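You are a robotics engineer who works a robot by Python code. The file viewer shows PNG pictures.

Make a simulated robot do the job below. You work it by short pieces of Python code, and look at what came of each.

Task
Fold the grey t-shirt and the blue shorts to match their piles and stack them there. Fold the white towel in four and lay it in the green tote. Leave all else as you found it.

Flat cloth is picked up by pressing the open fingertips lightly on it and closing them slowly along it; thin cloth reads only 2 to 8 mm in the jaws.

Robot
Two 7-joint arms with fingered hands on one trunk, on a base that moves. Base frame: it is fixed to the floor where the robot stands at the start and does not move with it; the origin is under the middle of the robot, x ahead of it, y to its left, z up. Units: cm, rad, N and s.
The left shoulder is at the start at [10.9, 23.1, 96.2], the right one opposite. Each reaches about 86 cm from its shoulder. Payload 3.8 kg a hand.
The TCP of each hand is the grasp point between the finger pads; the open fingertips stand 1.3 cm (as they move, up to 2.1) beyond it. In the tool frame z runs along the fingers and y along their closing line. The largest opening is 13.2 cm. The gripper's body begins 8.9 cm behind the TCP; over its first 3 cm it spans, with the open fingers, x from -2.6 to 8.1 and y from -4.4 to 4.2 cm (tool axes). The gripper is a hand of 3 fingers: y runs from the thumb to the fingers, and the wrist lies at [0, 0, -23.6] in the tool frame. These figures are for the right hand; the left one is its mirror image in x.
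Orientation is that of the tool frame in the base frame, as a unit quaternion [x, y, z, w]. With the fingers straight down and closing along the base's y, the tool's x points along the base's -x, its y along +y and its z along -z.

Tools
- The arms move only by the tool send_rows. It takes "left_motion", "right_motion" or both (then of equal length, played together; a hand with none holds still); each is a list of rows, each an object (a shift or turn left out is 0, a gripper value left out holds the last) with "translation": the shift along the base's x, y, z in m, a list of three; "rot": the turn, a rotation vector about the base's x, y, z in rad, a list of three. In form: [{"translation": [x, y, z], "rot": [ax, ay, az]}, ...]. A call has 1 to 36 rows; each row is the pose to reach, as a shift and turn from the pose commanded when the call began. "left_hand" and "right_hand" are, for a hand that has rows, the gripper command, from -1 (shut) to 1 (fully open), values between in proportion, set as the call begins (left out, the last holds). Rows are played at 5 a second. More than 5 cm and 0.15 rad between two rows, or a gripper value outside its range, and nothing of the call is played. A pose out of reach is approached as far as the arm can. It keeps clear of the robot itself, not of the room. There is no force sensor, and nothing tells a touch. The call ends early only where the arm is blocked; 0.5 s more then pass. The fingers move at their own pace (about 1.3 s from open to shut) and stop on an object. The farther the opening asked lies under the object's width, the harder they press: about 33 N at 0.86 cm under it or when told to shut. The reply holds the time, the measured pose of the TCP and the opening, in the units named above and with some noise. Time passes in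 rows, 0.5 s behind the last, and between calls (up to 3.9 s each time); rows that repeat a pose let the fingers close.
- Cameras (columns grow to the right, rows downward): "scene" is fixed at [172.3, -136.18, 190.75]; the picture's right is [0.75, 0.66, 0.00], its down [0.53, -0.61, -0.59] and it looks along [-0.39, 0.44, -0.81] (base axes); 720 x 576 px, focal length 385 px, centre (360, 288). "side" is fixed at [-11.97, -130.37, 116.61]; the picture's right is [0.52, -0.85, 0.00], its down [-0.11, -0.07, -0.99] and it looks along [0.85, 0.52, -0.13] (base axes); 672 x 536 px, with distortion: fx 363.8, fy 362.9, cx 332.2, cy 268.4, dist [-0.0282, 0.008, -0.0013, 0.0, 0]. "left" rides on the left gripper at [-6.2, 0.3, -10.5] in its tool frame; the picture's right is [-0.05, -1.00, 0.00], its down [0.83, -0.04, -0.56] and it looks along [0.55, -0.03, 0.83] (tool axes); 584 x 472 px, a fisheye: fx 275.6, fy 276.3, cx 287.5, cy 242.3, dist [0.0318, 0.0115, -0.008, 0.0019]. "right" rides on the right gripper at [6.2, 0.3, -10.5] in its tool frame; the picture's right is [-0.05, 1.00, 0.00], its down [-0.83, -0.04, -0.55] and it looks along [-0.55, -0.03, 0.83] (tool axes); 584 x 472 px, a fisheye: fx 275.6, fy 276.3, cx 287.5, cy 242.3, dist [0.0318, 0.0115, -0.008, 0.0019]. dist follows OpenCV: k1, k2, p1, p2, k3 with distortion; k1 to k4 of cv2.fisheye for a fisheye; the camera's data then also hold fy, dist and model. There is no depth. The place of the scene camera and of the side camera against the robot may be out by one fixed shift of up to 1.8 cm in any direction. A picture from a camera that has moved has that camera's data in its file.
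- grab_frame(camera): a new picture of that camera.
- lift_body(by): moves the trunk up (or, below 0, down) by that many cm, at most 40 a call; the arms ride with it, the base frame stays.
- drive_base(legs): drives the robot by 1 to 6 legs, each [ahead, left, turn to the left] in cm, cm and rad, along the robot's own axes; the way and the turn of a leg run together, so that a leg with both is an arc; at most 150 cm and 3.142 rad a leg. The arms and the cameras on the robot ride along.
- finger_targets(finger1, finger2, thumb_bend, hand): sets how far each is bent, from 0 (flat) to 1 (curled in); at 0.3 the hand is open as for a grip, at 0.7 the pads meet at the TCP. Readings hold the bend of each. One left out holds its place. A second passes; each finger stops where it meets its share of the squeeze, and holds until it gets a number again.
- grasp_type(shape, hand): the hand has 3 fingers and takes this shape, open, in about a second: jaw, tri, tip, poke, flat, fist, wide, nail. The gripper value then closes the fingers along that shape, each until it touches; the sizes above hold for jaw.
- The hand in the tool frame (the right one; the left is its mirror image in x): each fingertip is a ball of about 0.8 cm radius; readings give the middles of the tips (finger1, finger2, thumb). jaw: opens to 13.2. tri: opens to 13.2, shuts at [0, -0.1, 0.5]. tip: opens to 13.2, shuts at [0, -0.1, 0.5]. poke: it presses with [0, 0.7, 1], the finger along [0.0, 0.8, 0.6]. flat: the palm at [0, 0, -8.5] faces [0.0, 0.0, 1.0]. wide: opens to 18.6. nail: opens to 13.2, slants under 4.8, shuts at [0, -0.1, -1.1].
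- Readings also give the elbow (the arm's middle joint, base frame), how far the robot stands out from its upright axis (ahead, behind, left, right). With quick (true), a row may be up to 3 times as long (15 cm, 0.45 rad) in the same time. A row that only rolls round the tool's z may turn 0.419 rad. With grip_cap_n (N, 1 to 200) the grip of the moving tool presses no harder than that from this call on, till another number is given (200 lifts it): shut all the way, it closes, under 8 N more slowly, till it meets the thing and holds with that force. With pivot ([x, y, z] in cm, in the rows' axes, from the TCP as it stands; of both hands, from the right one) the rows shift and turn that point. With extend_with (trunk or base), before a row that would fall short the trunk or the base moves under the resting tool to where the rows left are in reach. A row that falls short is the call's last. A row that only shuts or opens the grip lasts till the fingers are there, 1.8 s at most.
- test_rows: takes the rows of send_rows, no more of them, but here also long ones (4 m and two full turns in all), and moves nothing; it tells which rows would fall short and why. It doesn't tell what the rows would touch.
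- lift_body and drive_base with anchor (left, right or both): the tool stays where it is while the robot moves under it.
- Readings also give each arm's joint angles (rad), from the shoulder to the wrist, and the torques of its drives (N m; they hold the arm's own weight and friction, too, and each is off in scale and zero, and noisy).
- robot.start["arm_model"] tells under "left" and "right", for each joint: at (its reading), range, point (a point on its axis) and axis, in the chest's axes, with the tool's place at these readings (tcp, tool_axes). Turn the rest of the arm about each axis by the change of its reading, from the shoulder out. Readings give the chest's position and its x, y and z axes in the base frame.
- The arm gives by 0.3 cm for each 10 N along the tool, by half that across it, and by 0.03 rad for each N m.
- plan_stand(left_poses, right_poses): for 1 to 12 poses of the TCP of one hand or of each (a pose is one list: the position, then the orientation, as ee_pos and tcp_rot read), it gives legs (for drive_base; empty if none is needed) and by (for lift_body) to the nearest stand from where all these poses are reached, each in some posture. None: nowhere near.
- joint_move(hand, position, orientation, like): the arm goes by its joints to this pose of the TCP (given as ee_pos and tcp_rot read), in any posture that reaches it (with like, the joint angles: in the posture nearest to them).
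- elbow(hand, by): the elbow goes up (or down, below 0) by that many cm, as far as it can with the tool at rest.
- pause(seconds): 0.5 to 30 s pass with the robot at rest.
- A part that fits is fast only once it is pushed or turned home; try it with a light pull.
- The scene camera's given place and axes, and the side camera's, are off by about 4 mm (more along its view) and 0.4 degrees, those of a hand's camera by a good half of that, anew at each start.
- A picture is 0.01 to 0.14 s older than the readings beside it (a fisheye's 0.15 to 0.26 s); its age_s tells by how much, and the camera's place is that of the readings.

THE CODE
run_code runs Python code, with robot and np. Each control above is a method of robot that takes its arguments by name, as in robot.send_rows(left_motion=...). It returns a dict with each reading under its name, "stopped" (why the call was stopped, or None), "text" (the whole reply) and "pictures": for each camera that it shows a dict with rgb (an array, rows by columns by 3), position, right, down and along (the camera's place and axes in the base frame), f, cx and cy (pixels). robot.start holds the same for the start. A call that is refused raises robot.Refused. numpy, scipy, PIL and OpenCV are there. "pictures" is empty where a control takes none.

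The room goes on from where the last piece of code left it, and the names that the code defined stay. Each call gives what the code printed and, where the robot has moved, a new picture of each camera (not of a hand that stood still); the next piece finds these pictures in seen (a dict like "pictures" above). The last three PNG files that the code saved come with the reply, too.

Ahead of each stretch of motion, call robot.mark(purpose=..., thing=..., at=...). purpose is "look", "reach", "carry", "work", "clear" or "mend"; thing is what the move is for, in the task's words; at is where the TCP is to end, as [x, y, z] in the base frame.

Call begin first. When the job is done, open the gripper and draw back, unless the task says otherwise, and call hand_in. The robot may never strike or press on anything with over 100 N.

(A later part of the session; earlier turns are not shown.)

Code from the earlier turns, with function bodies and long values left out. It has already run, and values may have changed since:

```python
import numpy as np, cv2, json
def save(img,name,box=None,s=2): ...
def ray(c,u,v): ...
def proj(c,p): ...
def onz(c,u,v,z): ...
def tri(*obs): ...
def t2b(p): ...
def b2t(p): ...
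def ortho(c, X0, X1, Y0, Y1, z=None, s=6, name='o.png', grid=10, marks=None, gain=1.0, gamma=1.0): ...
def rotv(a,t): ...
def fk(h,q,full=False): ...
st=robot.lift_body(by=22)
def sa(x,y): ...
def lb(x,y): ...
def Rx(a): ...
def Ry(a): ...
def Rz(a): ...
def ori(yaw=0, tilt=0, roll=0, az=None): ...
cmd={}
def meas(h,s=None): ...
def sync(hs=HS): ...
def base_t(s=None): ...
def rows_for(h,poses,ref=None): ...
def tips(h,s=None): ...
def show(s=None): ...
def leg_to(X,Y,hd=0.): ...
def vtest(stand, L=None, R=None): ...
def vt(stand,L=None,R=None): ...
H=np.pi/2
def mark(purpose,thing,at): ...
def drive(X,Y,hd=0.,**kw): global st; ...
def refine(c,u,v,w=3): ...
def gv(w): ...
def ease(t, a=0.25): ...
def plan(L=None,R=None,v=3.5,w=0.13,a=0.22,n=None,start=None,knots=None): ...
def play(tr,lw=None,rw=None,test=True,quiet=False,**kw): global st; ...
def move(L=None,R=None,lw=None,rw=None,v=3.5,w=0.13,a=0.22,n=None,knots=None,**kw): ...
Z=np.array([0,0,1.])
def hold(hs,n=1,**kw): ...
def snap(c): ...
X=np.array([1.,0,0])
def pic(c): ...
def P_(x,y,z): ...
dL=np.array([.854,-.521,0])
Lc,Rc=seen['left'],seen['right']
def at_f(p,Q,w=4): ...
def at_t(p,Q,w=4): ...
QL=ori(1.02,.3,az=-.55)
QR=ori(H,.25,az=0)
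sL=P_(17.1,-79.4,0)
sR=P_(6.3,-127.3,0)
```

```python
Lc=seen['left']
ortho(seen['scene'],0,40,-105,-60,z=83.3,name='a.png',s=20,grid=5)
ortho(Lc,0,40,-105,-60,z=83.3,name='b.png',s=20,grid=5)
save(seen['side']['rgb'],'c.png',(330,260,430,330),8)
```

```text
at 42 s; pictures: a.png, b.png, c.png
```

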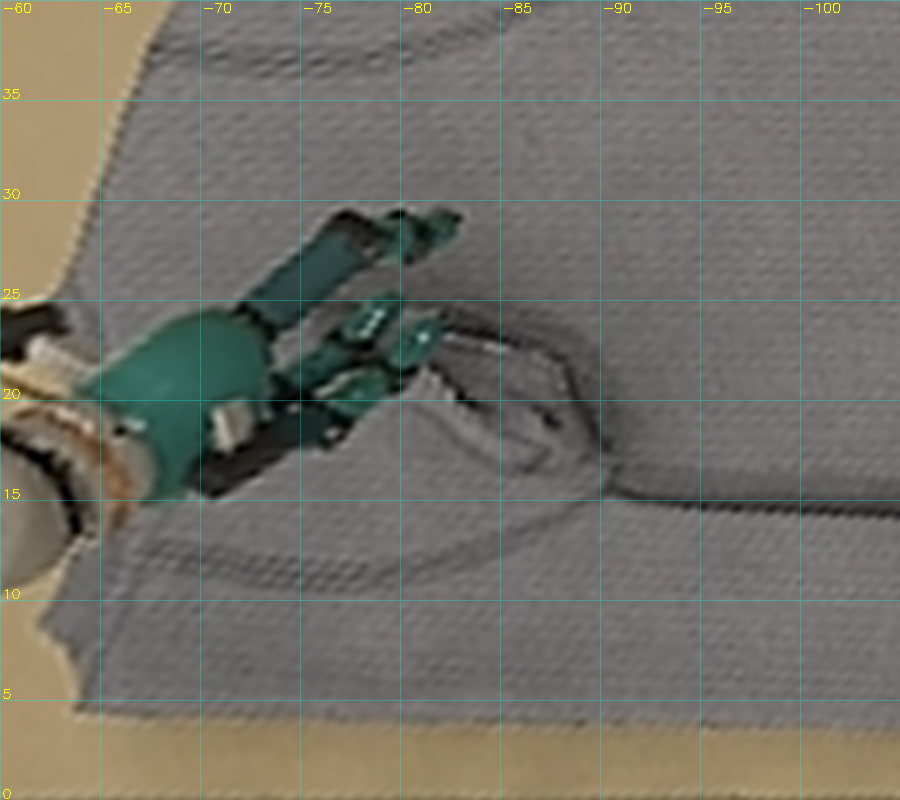

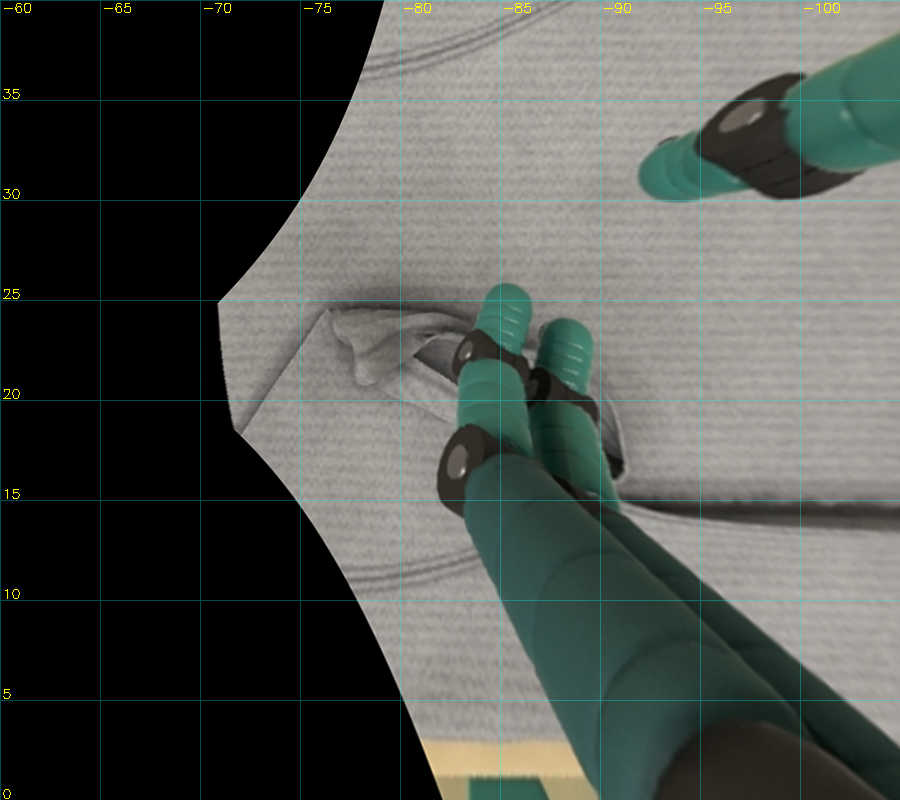

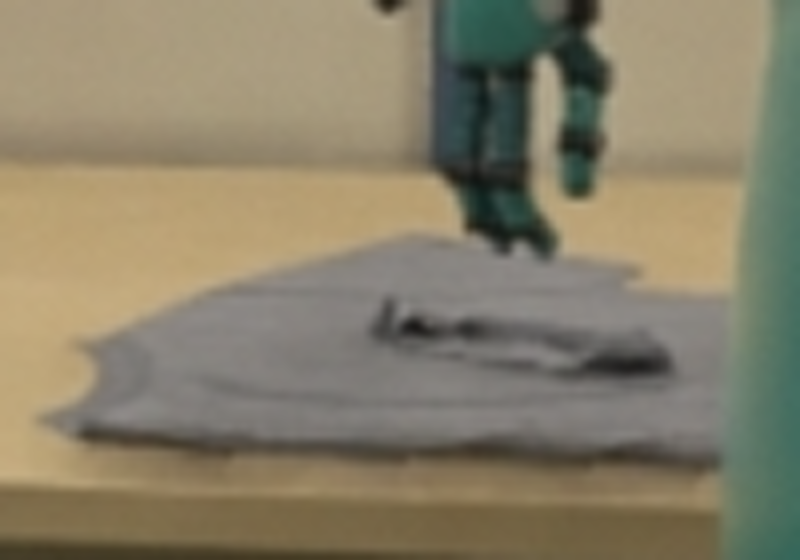

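```python
mark('reach','grey t-shirt',P_(38,-129,89))
drive(-15,-105.5,anchor='left')
```

```text
t 48.9 stopped None base [ -14.75 -105.48    0.  ] chest z 116.25
  left p [ 27.6  -85.76  89.45] err [0. 0. 0.] rerr 0.000 w 4.18 tipz [87.93 88.04 90.11] 
     q [ 2.    1.35 -2.05  2.28 -1.92  0.76  0.91] tau [11.41  2.49  5.38 -0.53 -0.31 -0.07 -0.09] elb [ 10.04 -58.41 127.47]
  right p [  48.08 -127.93   89.1 ] err [0. 0. 0.] rerr 0.000 w 4.04 tipz [87.9  87.92 89.41] 
     q [ 1.61  0.93 -1.41  1.32  1.46 -1.2  -2.36] tau [15.29  6.28  7.08  1.07 -0.36  0.16 -0.02] elb [  18.18 -144.63  117.28]
at 49 s; pictures: scene, right, side
```

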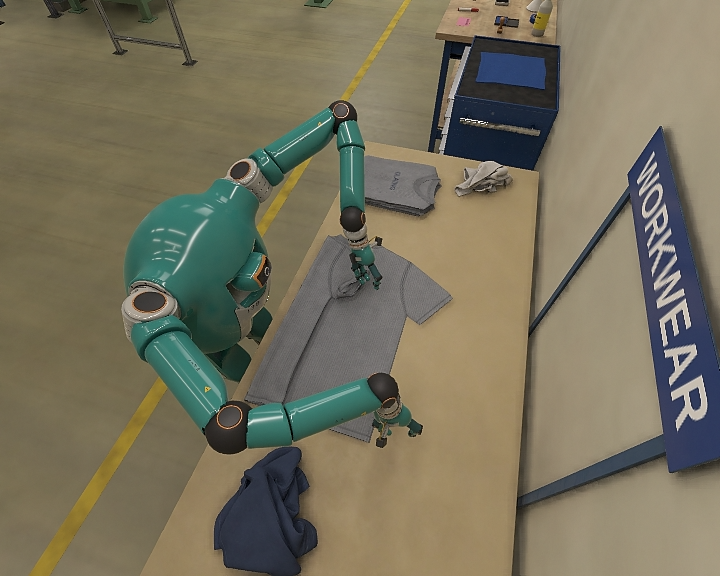

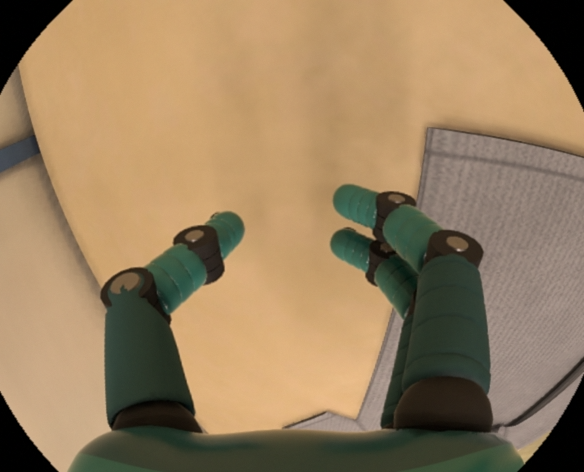

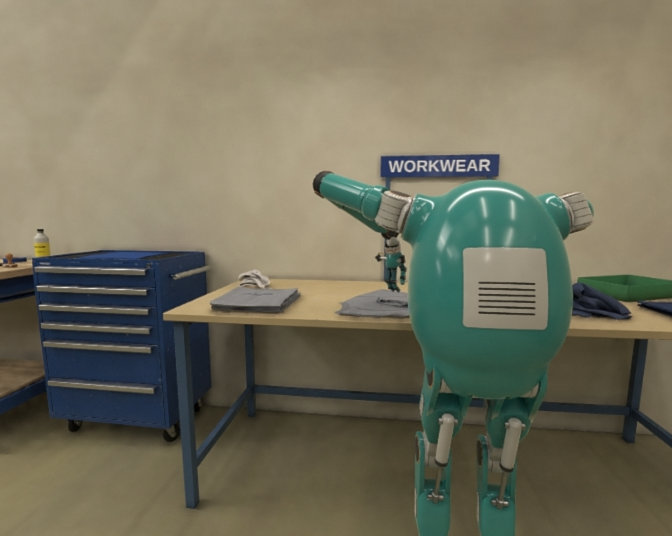

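```python
Q=ori(1.02,0)
s1=P_(14.4,-85.4,0);s2=P_(18.7,-76.3,0)
zb=84.2
mark('mend','grey t-shirt',s2+dL*11+Z*88)
move(L=[(s1+dL*.5+Z*88,Q),(s1+Z*zb,Q),(s1+dL*4+Z*(zb+.15),Q),(s1+dL*8.5+Z*(zb-.1),Q),(s1+dL*8+Z*88,Q),(s2+Z*87.5,Q),(s2+dL*.3+Z*zb,Q),(s2+dL*4+Z*(zb+.15),Q),(s2+dL*10+Z*(zb-.1),Q),(s2+dL*11+Z*91,Q)],lw=0.3,v=1.5,knots=[4,2.5,2.5,2.5,2,3.5,2.5,2.5,3.5,3],a=.1)
ortho(pic('scene'),0,40,-105,-60,z=83.3,name='a.png',s=20,grid=5)
```

```text
t 56.5 stopped None base [ -14.75 -105.48    0.  ] chest z 116.23
  left p [ 27.99 -81.98  91.06] err [-0.1   0.06  0.06] rerr 0.002 w 0.35 tipz [90.55 90.59 90.68] 
     q [ 2.06  1.25 -2.02  2.02 -1.37  1.05  0.48] tau [13.01  2.49  5.99 -1.77  0.05  0.13 -0.16] elb [ 12.32 -61.08 128.92]
  right p [  48.11 -127.95   89.11] err [ 0.02 -0.02  0.01] rerr 0.000 w 4.04 tipz [87.91 87.93 89.42] 
     q [ 1.61  0.94 -1.41  1.32  1.46 -1.2  -2.36] tau [15.97  5.6   7.74  1.36 -0.32  0.16 -0.08] elb [  18.18 -144.63  117.28]
at 56 s; pictures: scene, left, side, a.png
```

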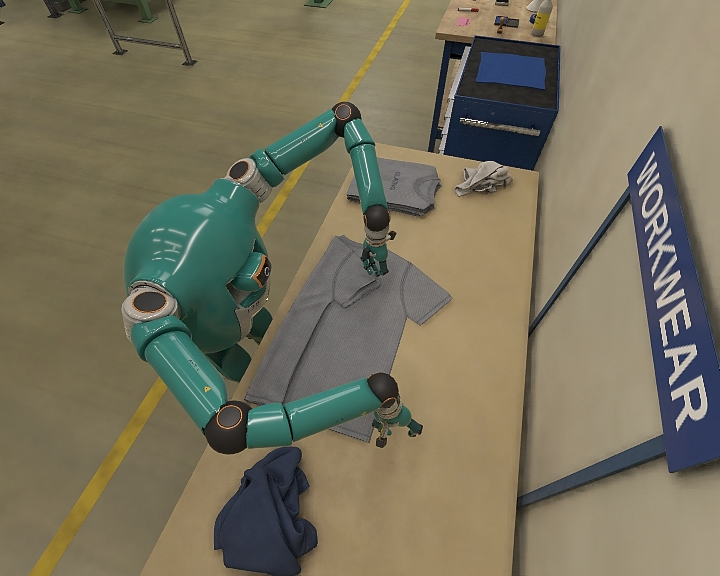

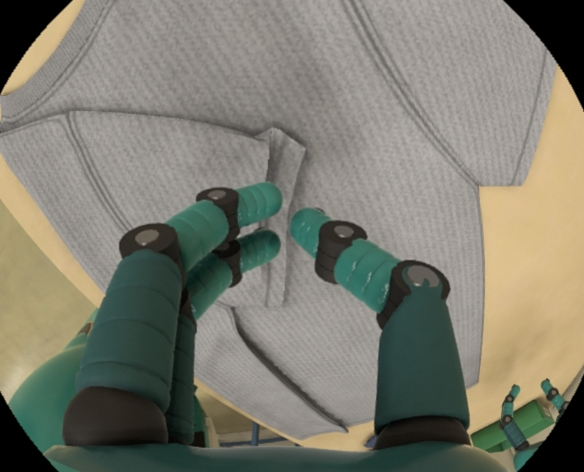

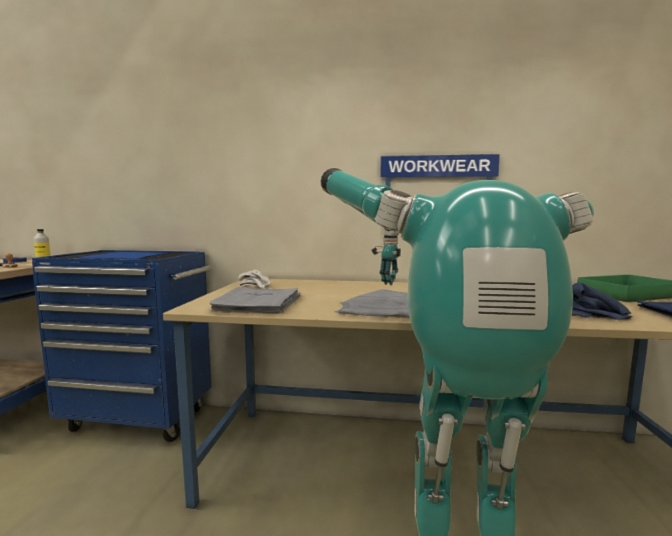

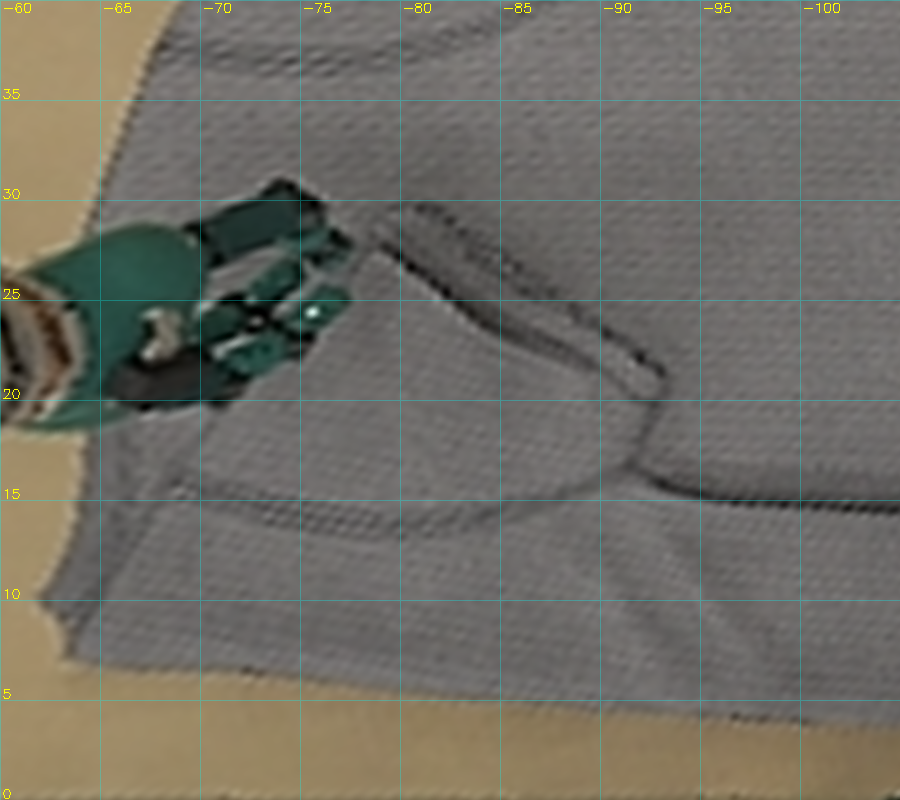

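```python
ortho(seen['scene'],-5,60,-140,-50,z=82.8,name='a.png',s=12,grid=5)
ortho(seen['left'],-5,45,-105,-55,z=82.8,name='b.png',s=18,grid=5)
save(seen['scene']['rgb'],'c.png',(300,220,420,320),8)
```

```text
at 56 s; pictures: a.png, b.png, c.png
```

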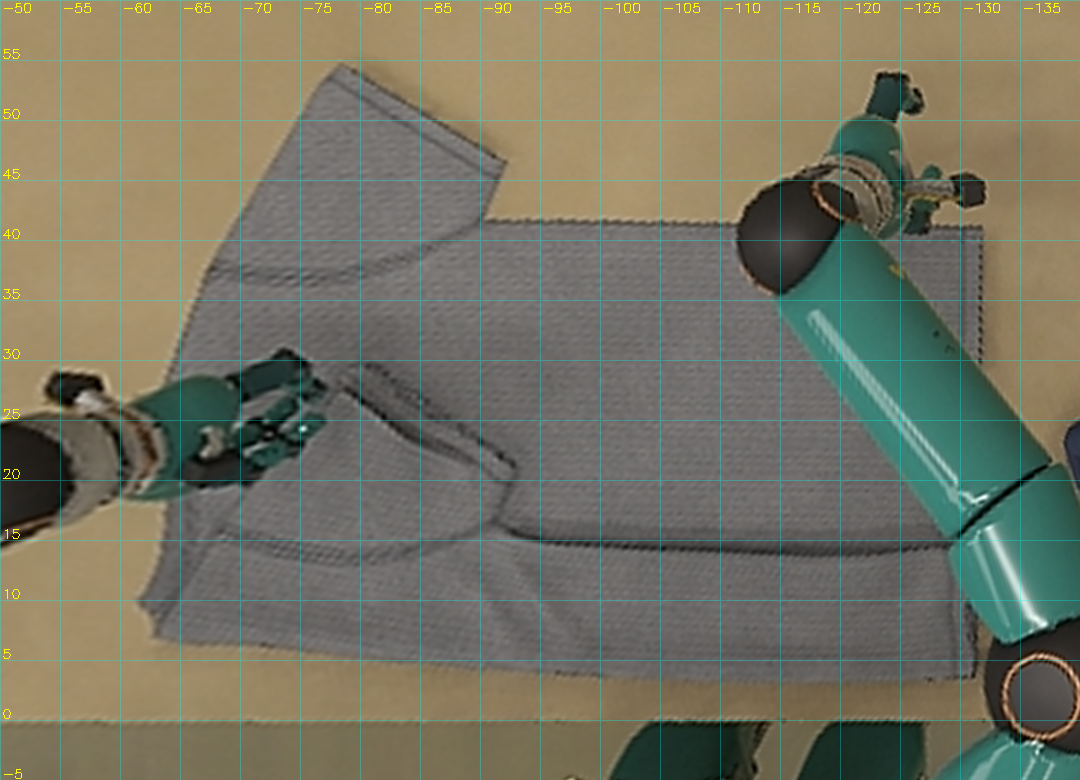

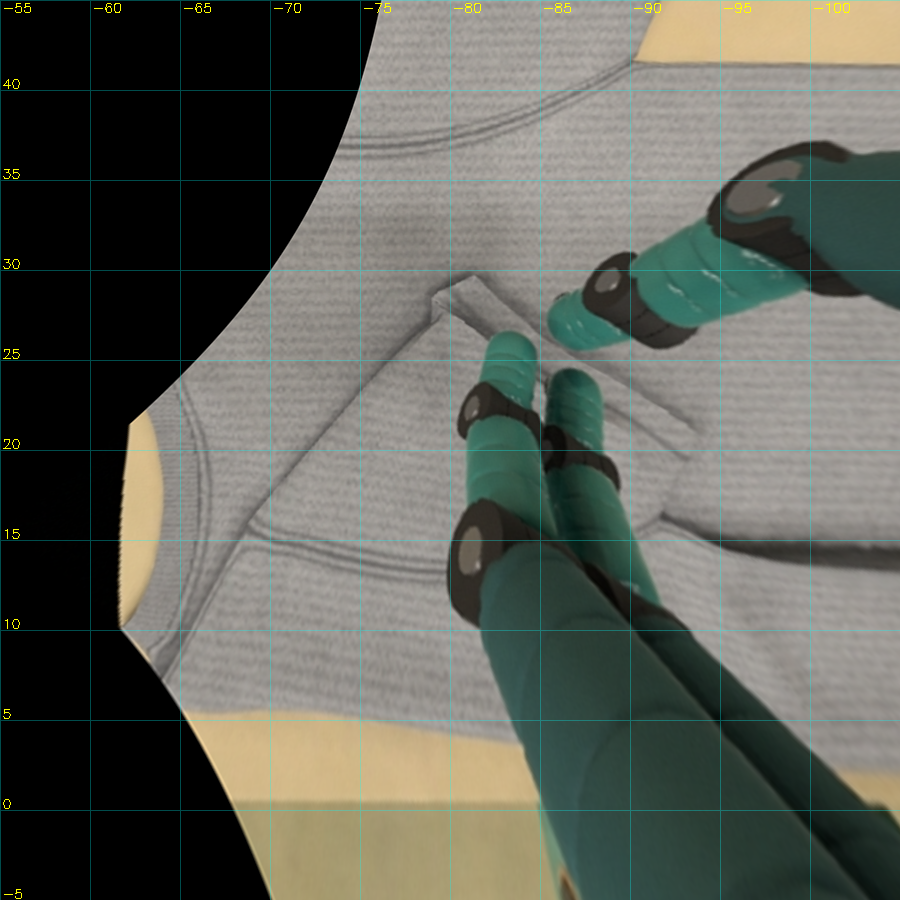

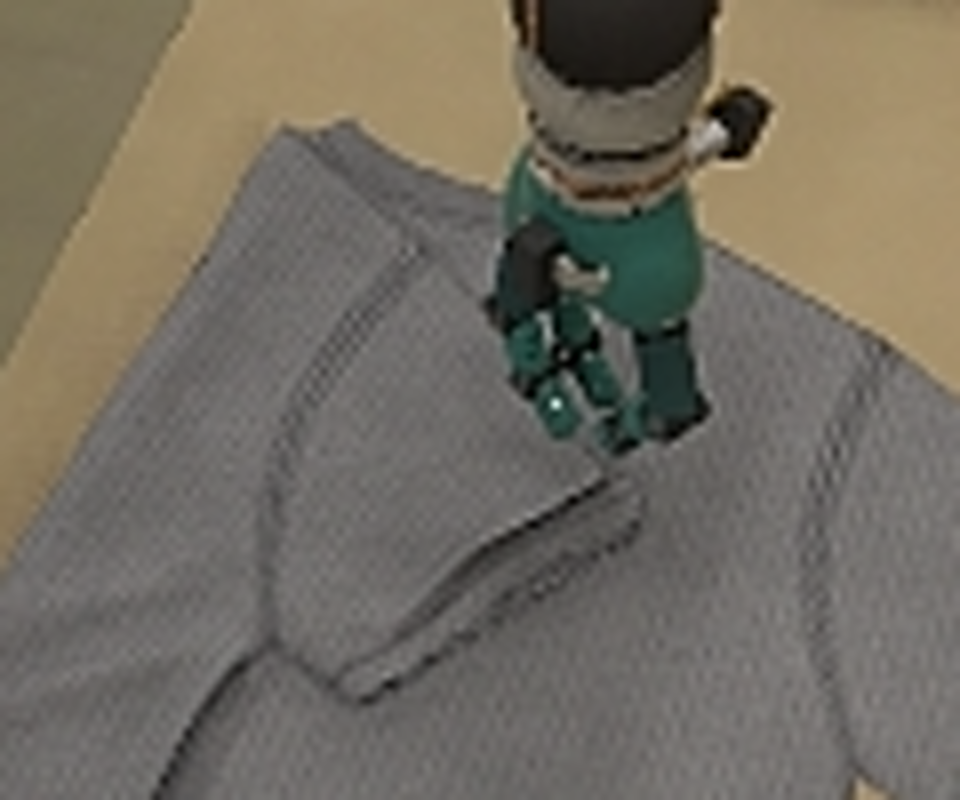

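```python
def ft(h,f1=None,f2=None,th=None):
    global st
    kw={k:v for k,v in (('finger1',f1),('finger2',f2),('thumb_bend',th)) if v is not None}
    st=robot.finger_targets(hand=h,**kw); print(st['stopped'],st[h+'_fingertips'],st[h+'_bend'])
Q=ori(H,-.04,az=0)
T=P_(24.5,-72.5,83.05); pT=T-Q@np.array([0,-7.5,.4])
mark('mend','grey t-shirt',pT)
ft('left',.69,.69,.3)
move(L=[(pT+Z*3.5,Q),(pT,Q)],v=2)
print(tips('left'))
```

```text
None [[-1.11, 0.9, 0.51], [1.26, 0.94, 0.47], [-0.06, -5.98, 0.72]] [0.69, 0.69, 0.52]
t 60.4 stopped None base [ -14.75 -105.48    0.  ] chest z 116.26
  left p [ 16.93 -72.37  83.88] err [-0.09  0.13  0.13] rerr 0.002 w 7.28 tipz [83.41 83.45 83.28] 
     q [ 1.87  1.59 -2.15  2.29 -1.7   0.95  1.01] tau [ 8.41  2.32  4.15  0.59  0.04  0.05 -0.14] elb [  3.58 -53.61 125.66]
  right p [  48.11 -127.95   89.13] err [ 0.02 -0.02  0.03] rerr 0.000 w 4.04 tipz [87.93 87.95 89.44] 
     q [ 1.61  0.93 -1.41  1.32  1.46 -1.2  -2.36] tau [15.04  5.85  7.23  0.41 -0.27  0.23 -0.08] elb [  18.18 -144.63  117.28]
[[ 16.01 -71.26  83.41]
 [ 15.97 -73.63  83.45]
 [ 24.72 -72.36  83.28]]
at 61 s; pictures: scene, left, side
```

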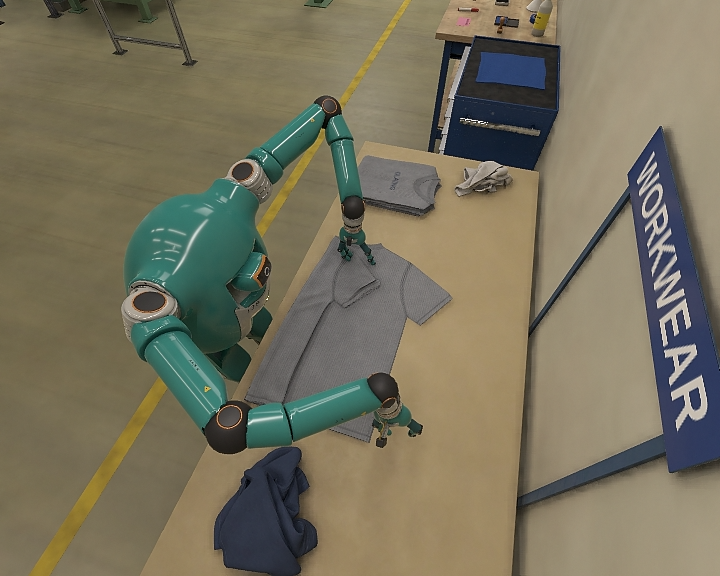

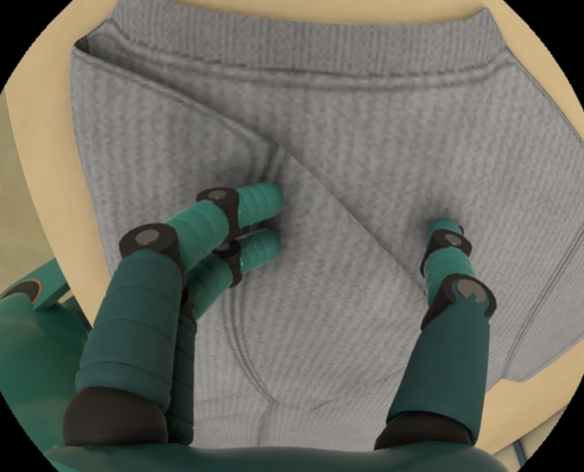

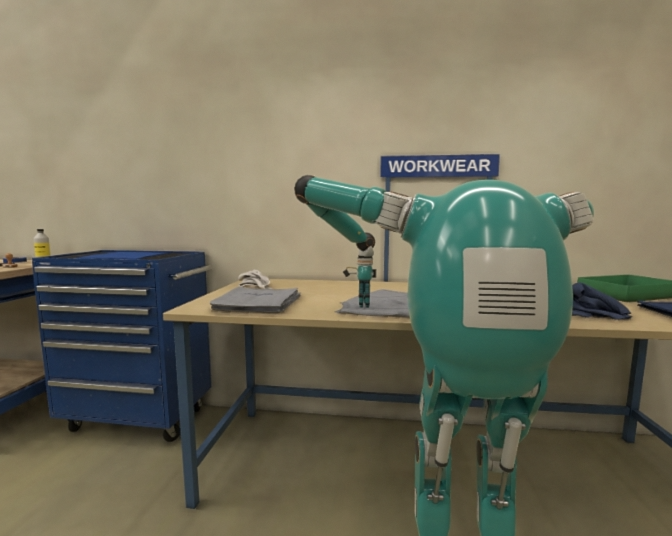

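```python
print(st['left_fingertips'],st['left_bend'])
ft('left',.33,.33)
show()
```

```text
[[-1.11, 0.9, 0.51], [1.26, 0.94, 0.47], [-0.02, -7.81, 0.3]] [0.69, 0.69, 0.31]
None [[-1.18, 5.86, 0.88], [1.16, 5.79, 0.91], [-0.02, -7.81, 0.3]] [0.39, 0.39, 0.31]
t 61.8 stopped None base [ -14.75 -105.48    0.  ] chest z 116.25
  left p [ 16.93 -72.36  83.89] err [-0.09  0.14  0.14] rerr 0.006 w 12.2 tipz [83.26 83.23 83.25] 
     q [ 1.87  1.59 -2.15  2.29 -1.7   0.95  1.01] tau [ 7.68  1.79  3.96  0.51 -0.02  0.03 -0.08] elb [  3.37 -54.16 125.72]
  right p [  48.09 -127.93   89.06] err [ 0.01 -0.   -0.04] rerr 0.000 w 4.04 tipz [87.86 87.88 89.37] 
     q [ 1.61  0.93 -1.41  1.32  1.46 -1.2  -2.36] tau [15.88  6.64  8.    0.98 -0.31  0.1  -0.05] elb [  18.18 -144.63  117.28]
at 62 s; pictures: scene, left, side
```

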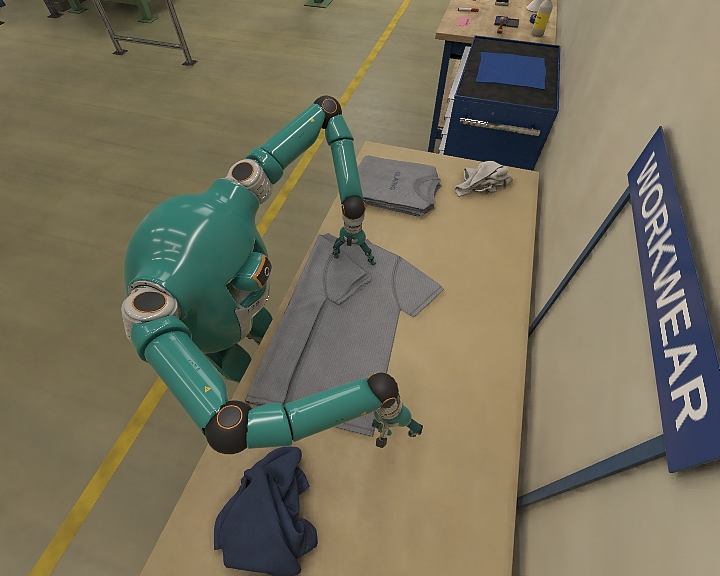

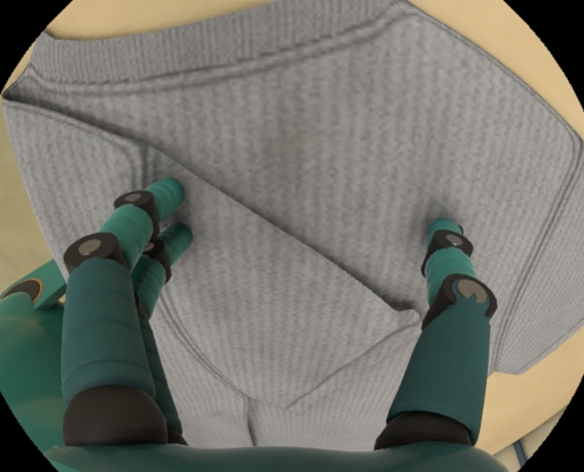

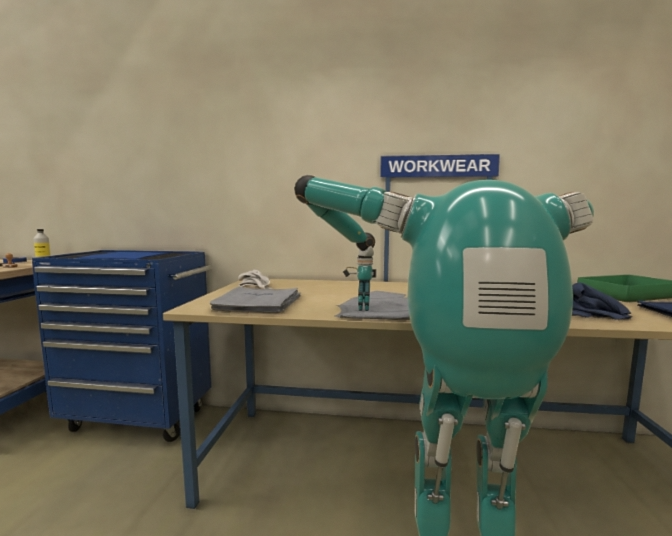

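```python
ortho(seen['scene'],-5,60,-140,-50,z=82.8,name='a.png',s=12,grid=5)
ortho(seen['left'],-5,45,-105,-55,z=82.8,name='b.png',s=18,grid=5)
```

```text
at 62 s; pictures: a.png, b.png
```

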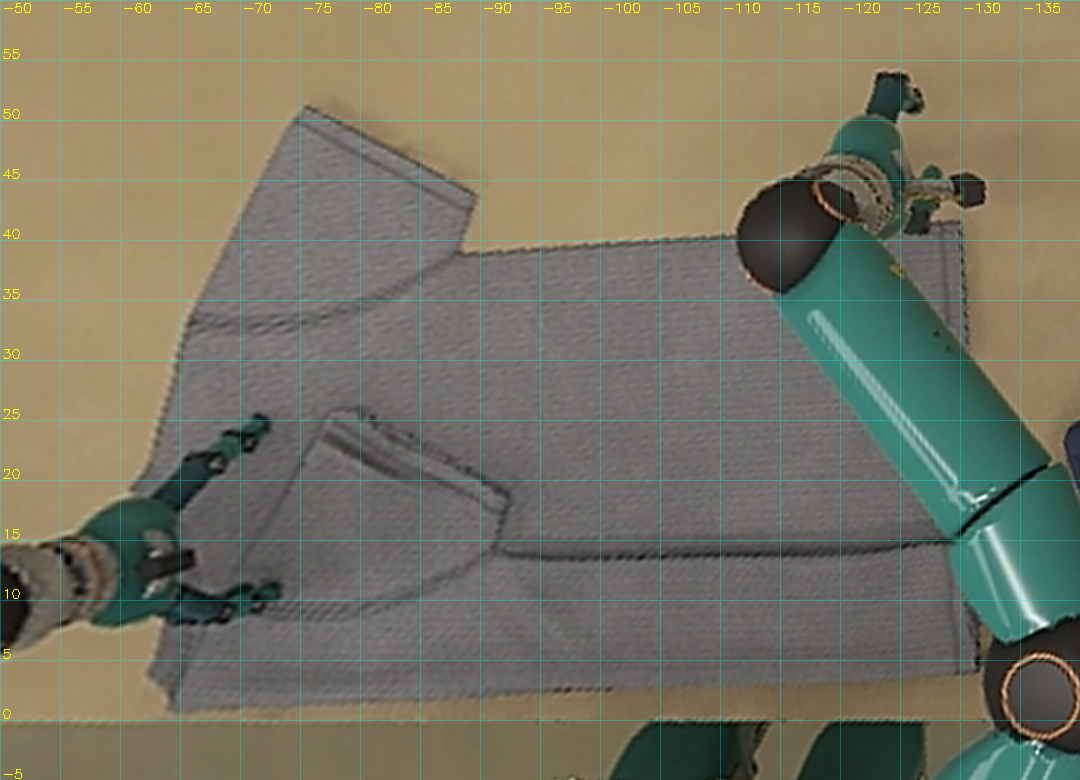

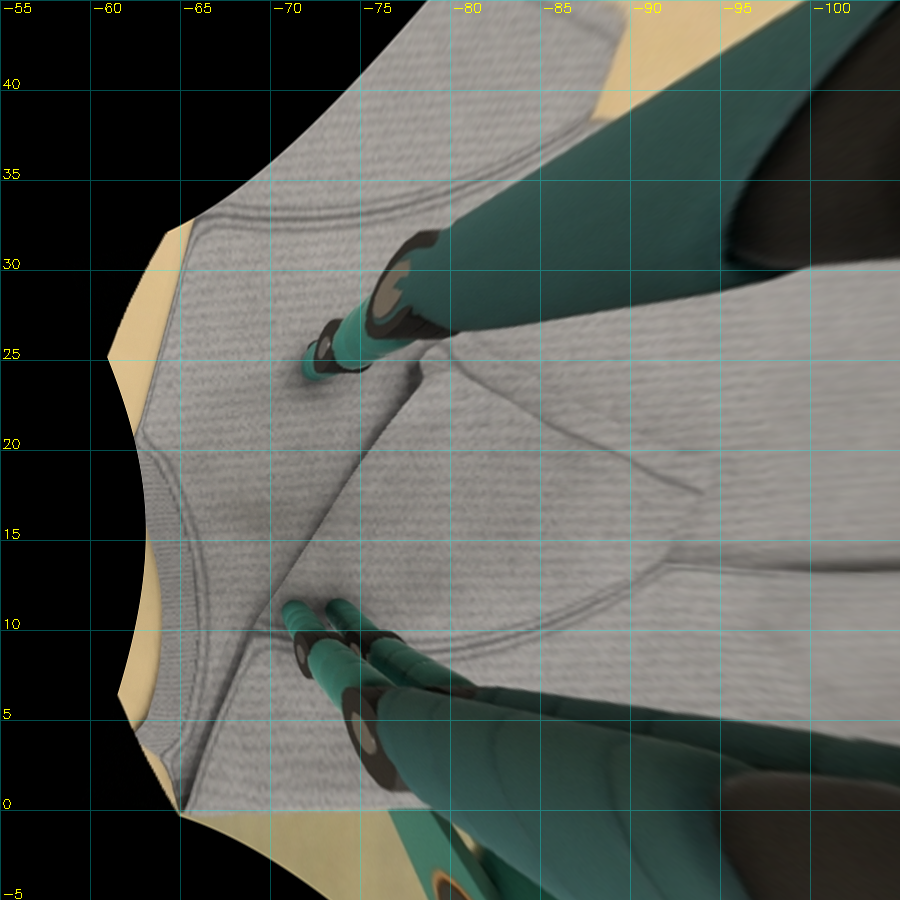

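```python
def two(Fp,Tp,w,yaw=H):
    # hand pose with the fingers' middle at Fp and the thumb at about Tp, for opening w
    Fp=np.array(Fp,float);Tp=np.array(Tp,float); d=Tp-Fp; az=np.arctan2(d[1],d[0]); 
    tl=np.arcsin((d[2]-.07)/(w+1.75)); Q=ori(az+H if abs(az+H-yaw)<np.pi else az+H-2*np.pi*np.sign(az+H-yaw),tl,az=az)
    return at_f(Fp,Q,w)
F=P_(11,-71.6,83.35)
p1=two(F,F+P_(7.2,0,-.55),5.5);p2=two(F,F+P_(12.5,0,-.55),10.8)
print(p1[0],p2[0])
move(L=[(cmd['left'][0]+Z*1.6,cmd['left'][1])],n=1,quiet=True)
move(L=[(p1[0]+Z*1.2,p1[1]),(p1[0]+Z*1.0,p1[1]),p1],lw=5.5,n=6,knots=[1,1,1])
print(tips('left'))
```

```text
[ 14.63 -71.6   83.54] [ 17.27 -71.6   83.54]
t 64.4 stopped None base [ -14.75 -105.48    0.  ] chest z 116.27
  left p [ 14.77 -71.53  83.78] err [0.14 0.07 0.24] rerr 0.012 w 5.59 tipz [83.48 83.52 82.98] 
     q [ 1.84  1.65 -2.15  2.32 -1.7   0.97  0.98] tau [ 5.35  1.62  2.18  0.54  0.27  0.25 -0.09] elb [  2.18 -52.87 125.38]
  right p [  48.07 -127.95   89.06] err [-0.01 -0.03 -0.04] rerr 0.000 w 4.04 tipz [87.86 87.88 89.37] 
     q [ 1.61  0.93 -1.41  1.32  1.46 -1.2  -2.36] tau [15.16  5.96  7.41  0.98 -0.28  0.21 -0.06] elb [  18.18 -144.63  117.28]
[[ 11.57 -70.28  83.48]
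 [ 11.49 -72.8   83.52]
 [ 18.78 -71.56  82.98]]
at 64 s; pictures: scene, left, side
```

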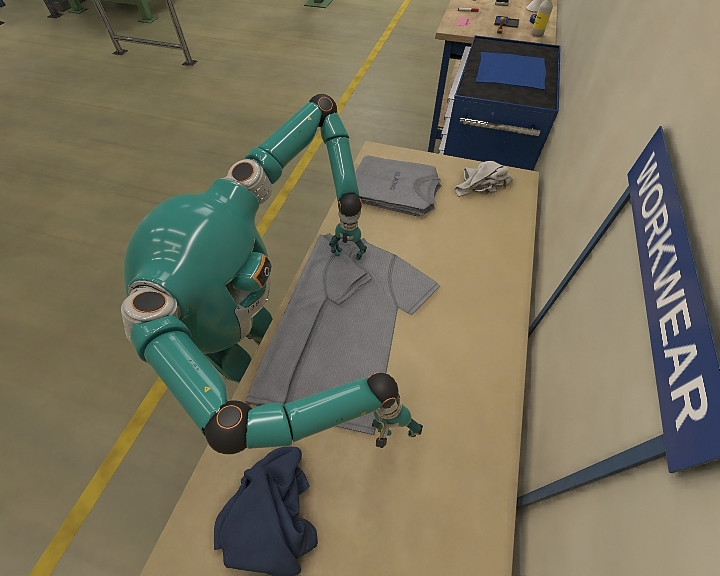

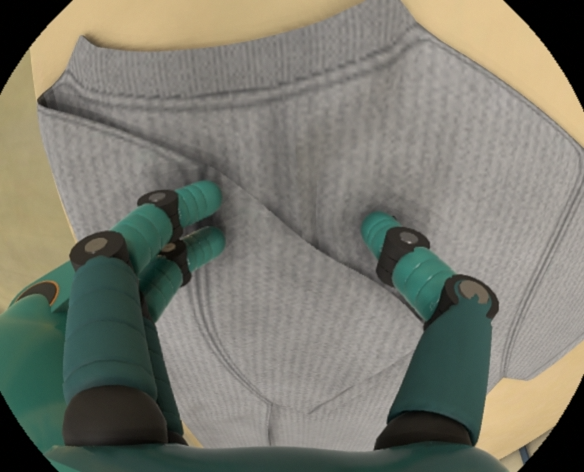

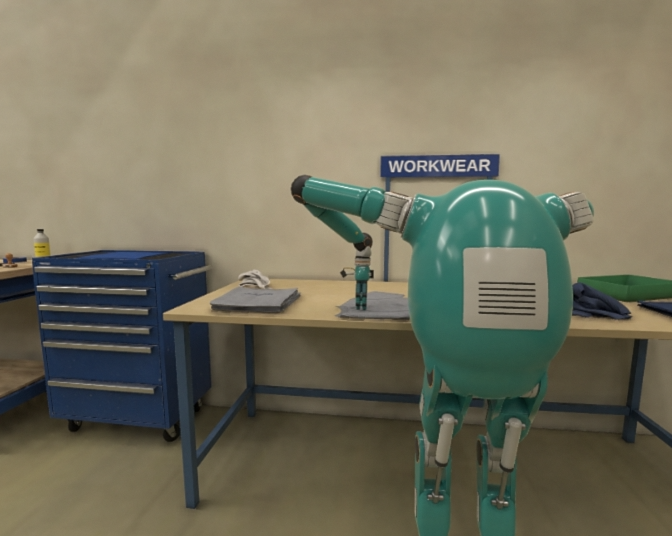

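```python
F=P_(11.2,-71.6,83.28)
for w in (8.7,11.9):
    p=two(F,F+P_(w+1.7,0,-.45),w)
    move(L=[p],lw=w,n=2,a=.01,quiet=True); print(tips('left'),st['left_joint torques'])
ortho(pic('scene'),-5,60,-140,-50,z=82.8,name='a.png',s=12,grid=5)
ortho(pic('left'),-5,45,-105,-55,z=82.8,name='b.png',s=18,grid=5)
```

```text
[[ 11.44 -70.24  83.36]
 [ 10.64 -72.65  83.52]
 [ 22.05 -71.43  83.07]] [7.47, 1.74, 3.95, -0.43, -0.22, -0.04, -0.05]
[[ 11.34 -70.1   83.25]
 [ 11.18 -72.59  83.28]
 [ 25.27 -71.4   82.95]] [8.16, 1.74, 4.0, -0.12, -0.06, 0.01, -0.06]
at 67 s; pictures: scene, left, side, a.png, b.png
```

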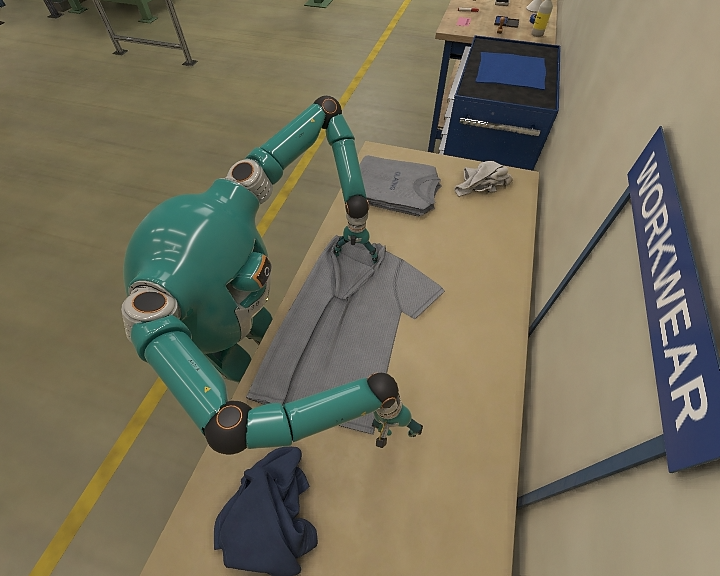

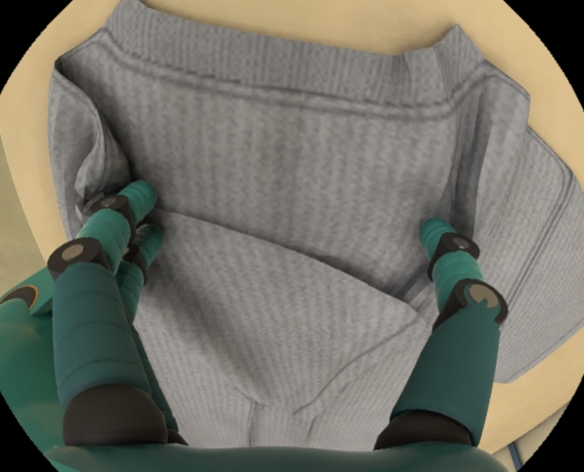

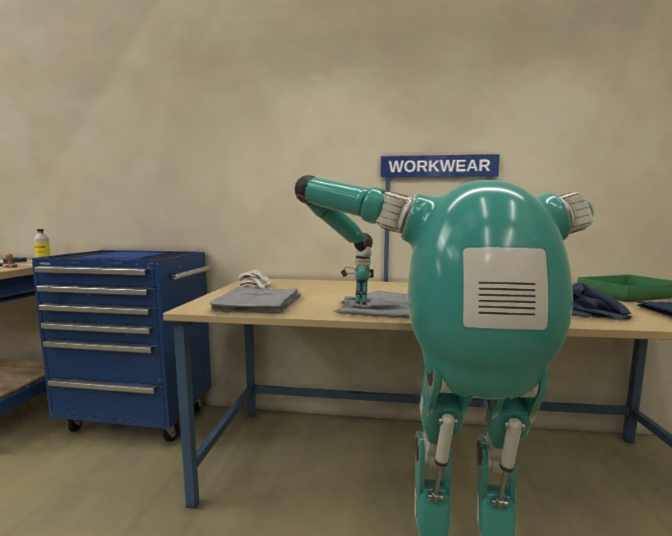

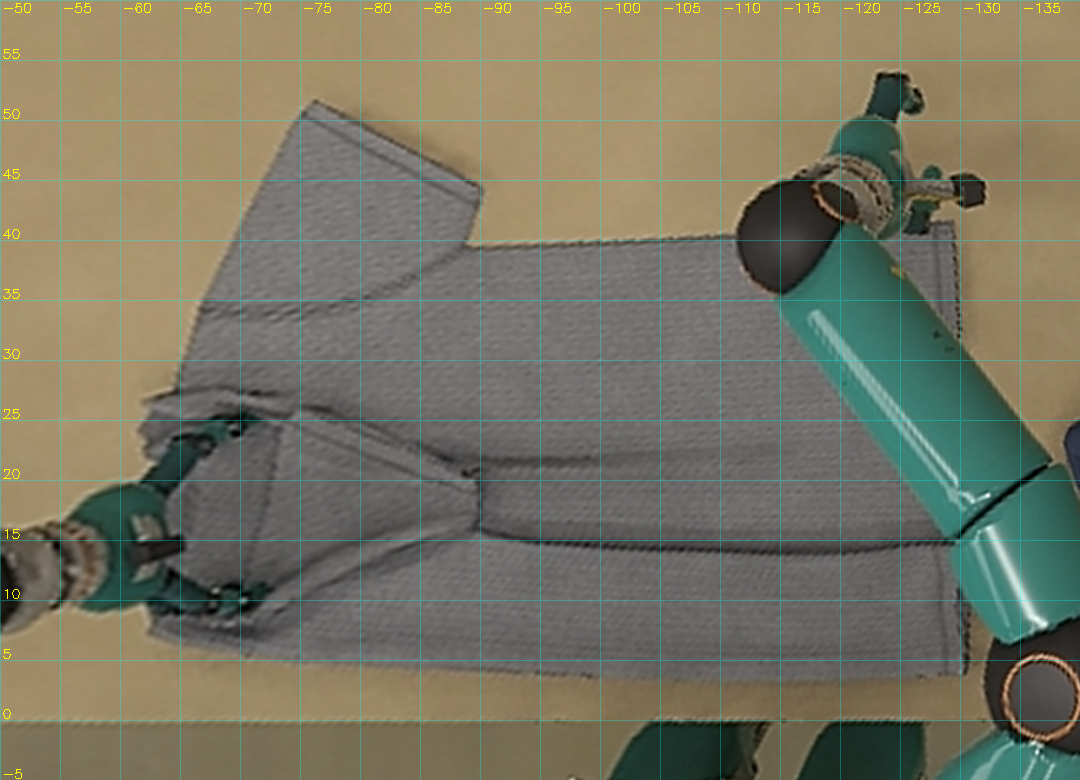

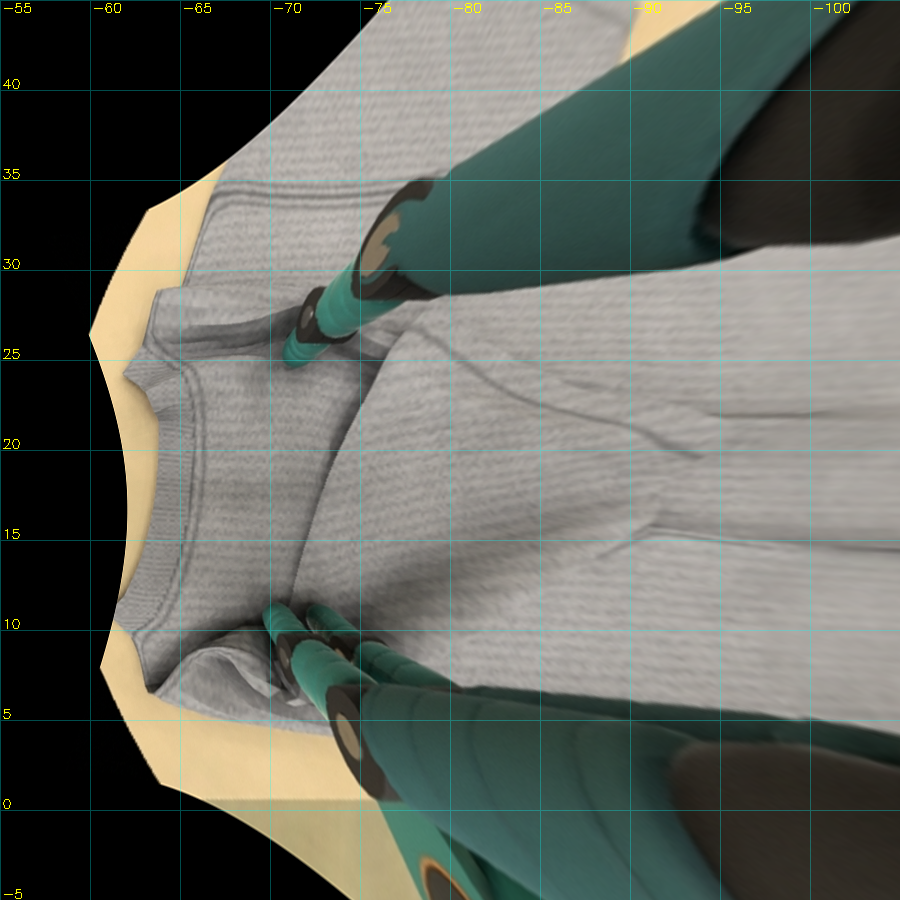

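```python
P4=dict(seen)
mark('mend','grey t-shirt',P_(8,-69,90))
move(L=[(cmd['left'][0]+Z*4,cmd['left'][1]),(P_(9,-69,91),ori(H,-.2,az=0))],v=2.5)
ortho(pic('scene'),-5,40,-100,-55,z=83.5,name='a.png',s=20,grid=5)
save(pic('left')['rgb'],'b.png',(130,60,450,400),3)
save(pic('side')['rgb'],'c.png',(325,270,415,330),10)
```

```text
t 69.2 stopped None base [ -14.75 -105.48    0.  ] chest z 116.22
  left p [  8.79 -68.82  91.05] err [-0.21  0.18  0.05] rerr 0.006 w 11.83 tipz [91.91 91.9  89.34] 
     q [ 1.98  1.95 -2.06  2.44 -1.47  1.31  0.77] tau [ 4.44  0.21  4.93  0.39  0.16  0.24 -0.16] elb [ -7.   -50.9  125.83]
  right p [  48.09 -127.94   89.11] err [ 0.01 -0.01  0.01] rerr 0.002 w 4.04 tipz [87.91 87.93 89.42] 
     q [ 1.61  0.94 -1.41  1.32  1.46 -1.2  -2.36] tau [16.01  5.92  7.5   0.59 -0.39  0.1  -0.05] elb [  18.18 -144.63  117.28]
at 69 s; pictures: scene, left, side, a.png, b.png, c.png
```

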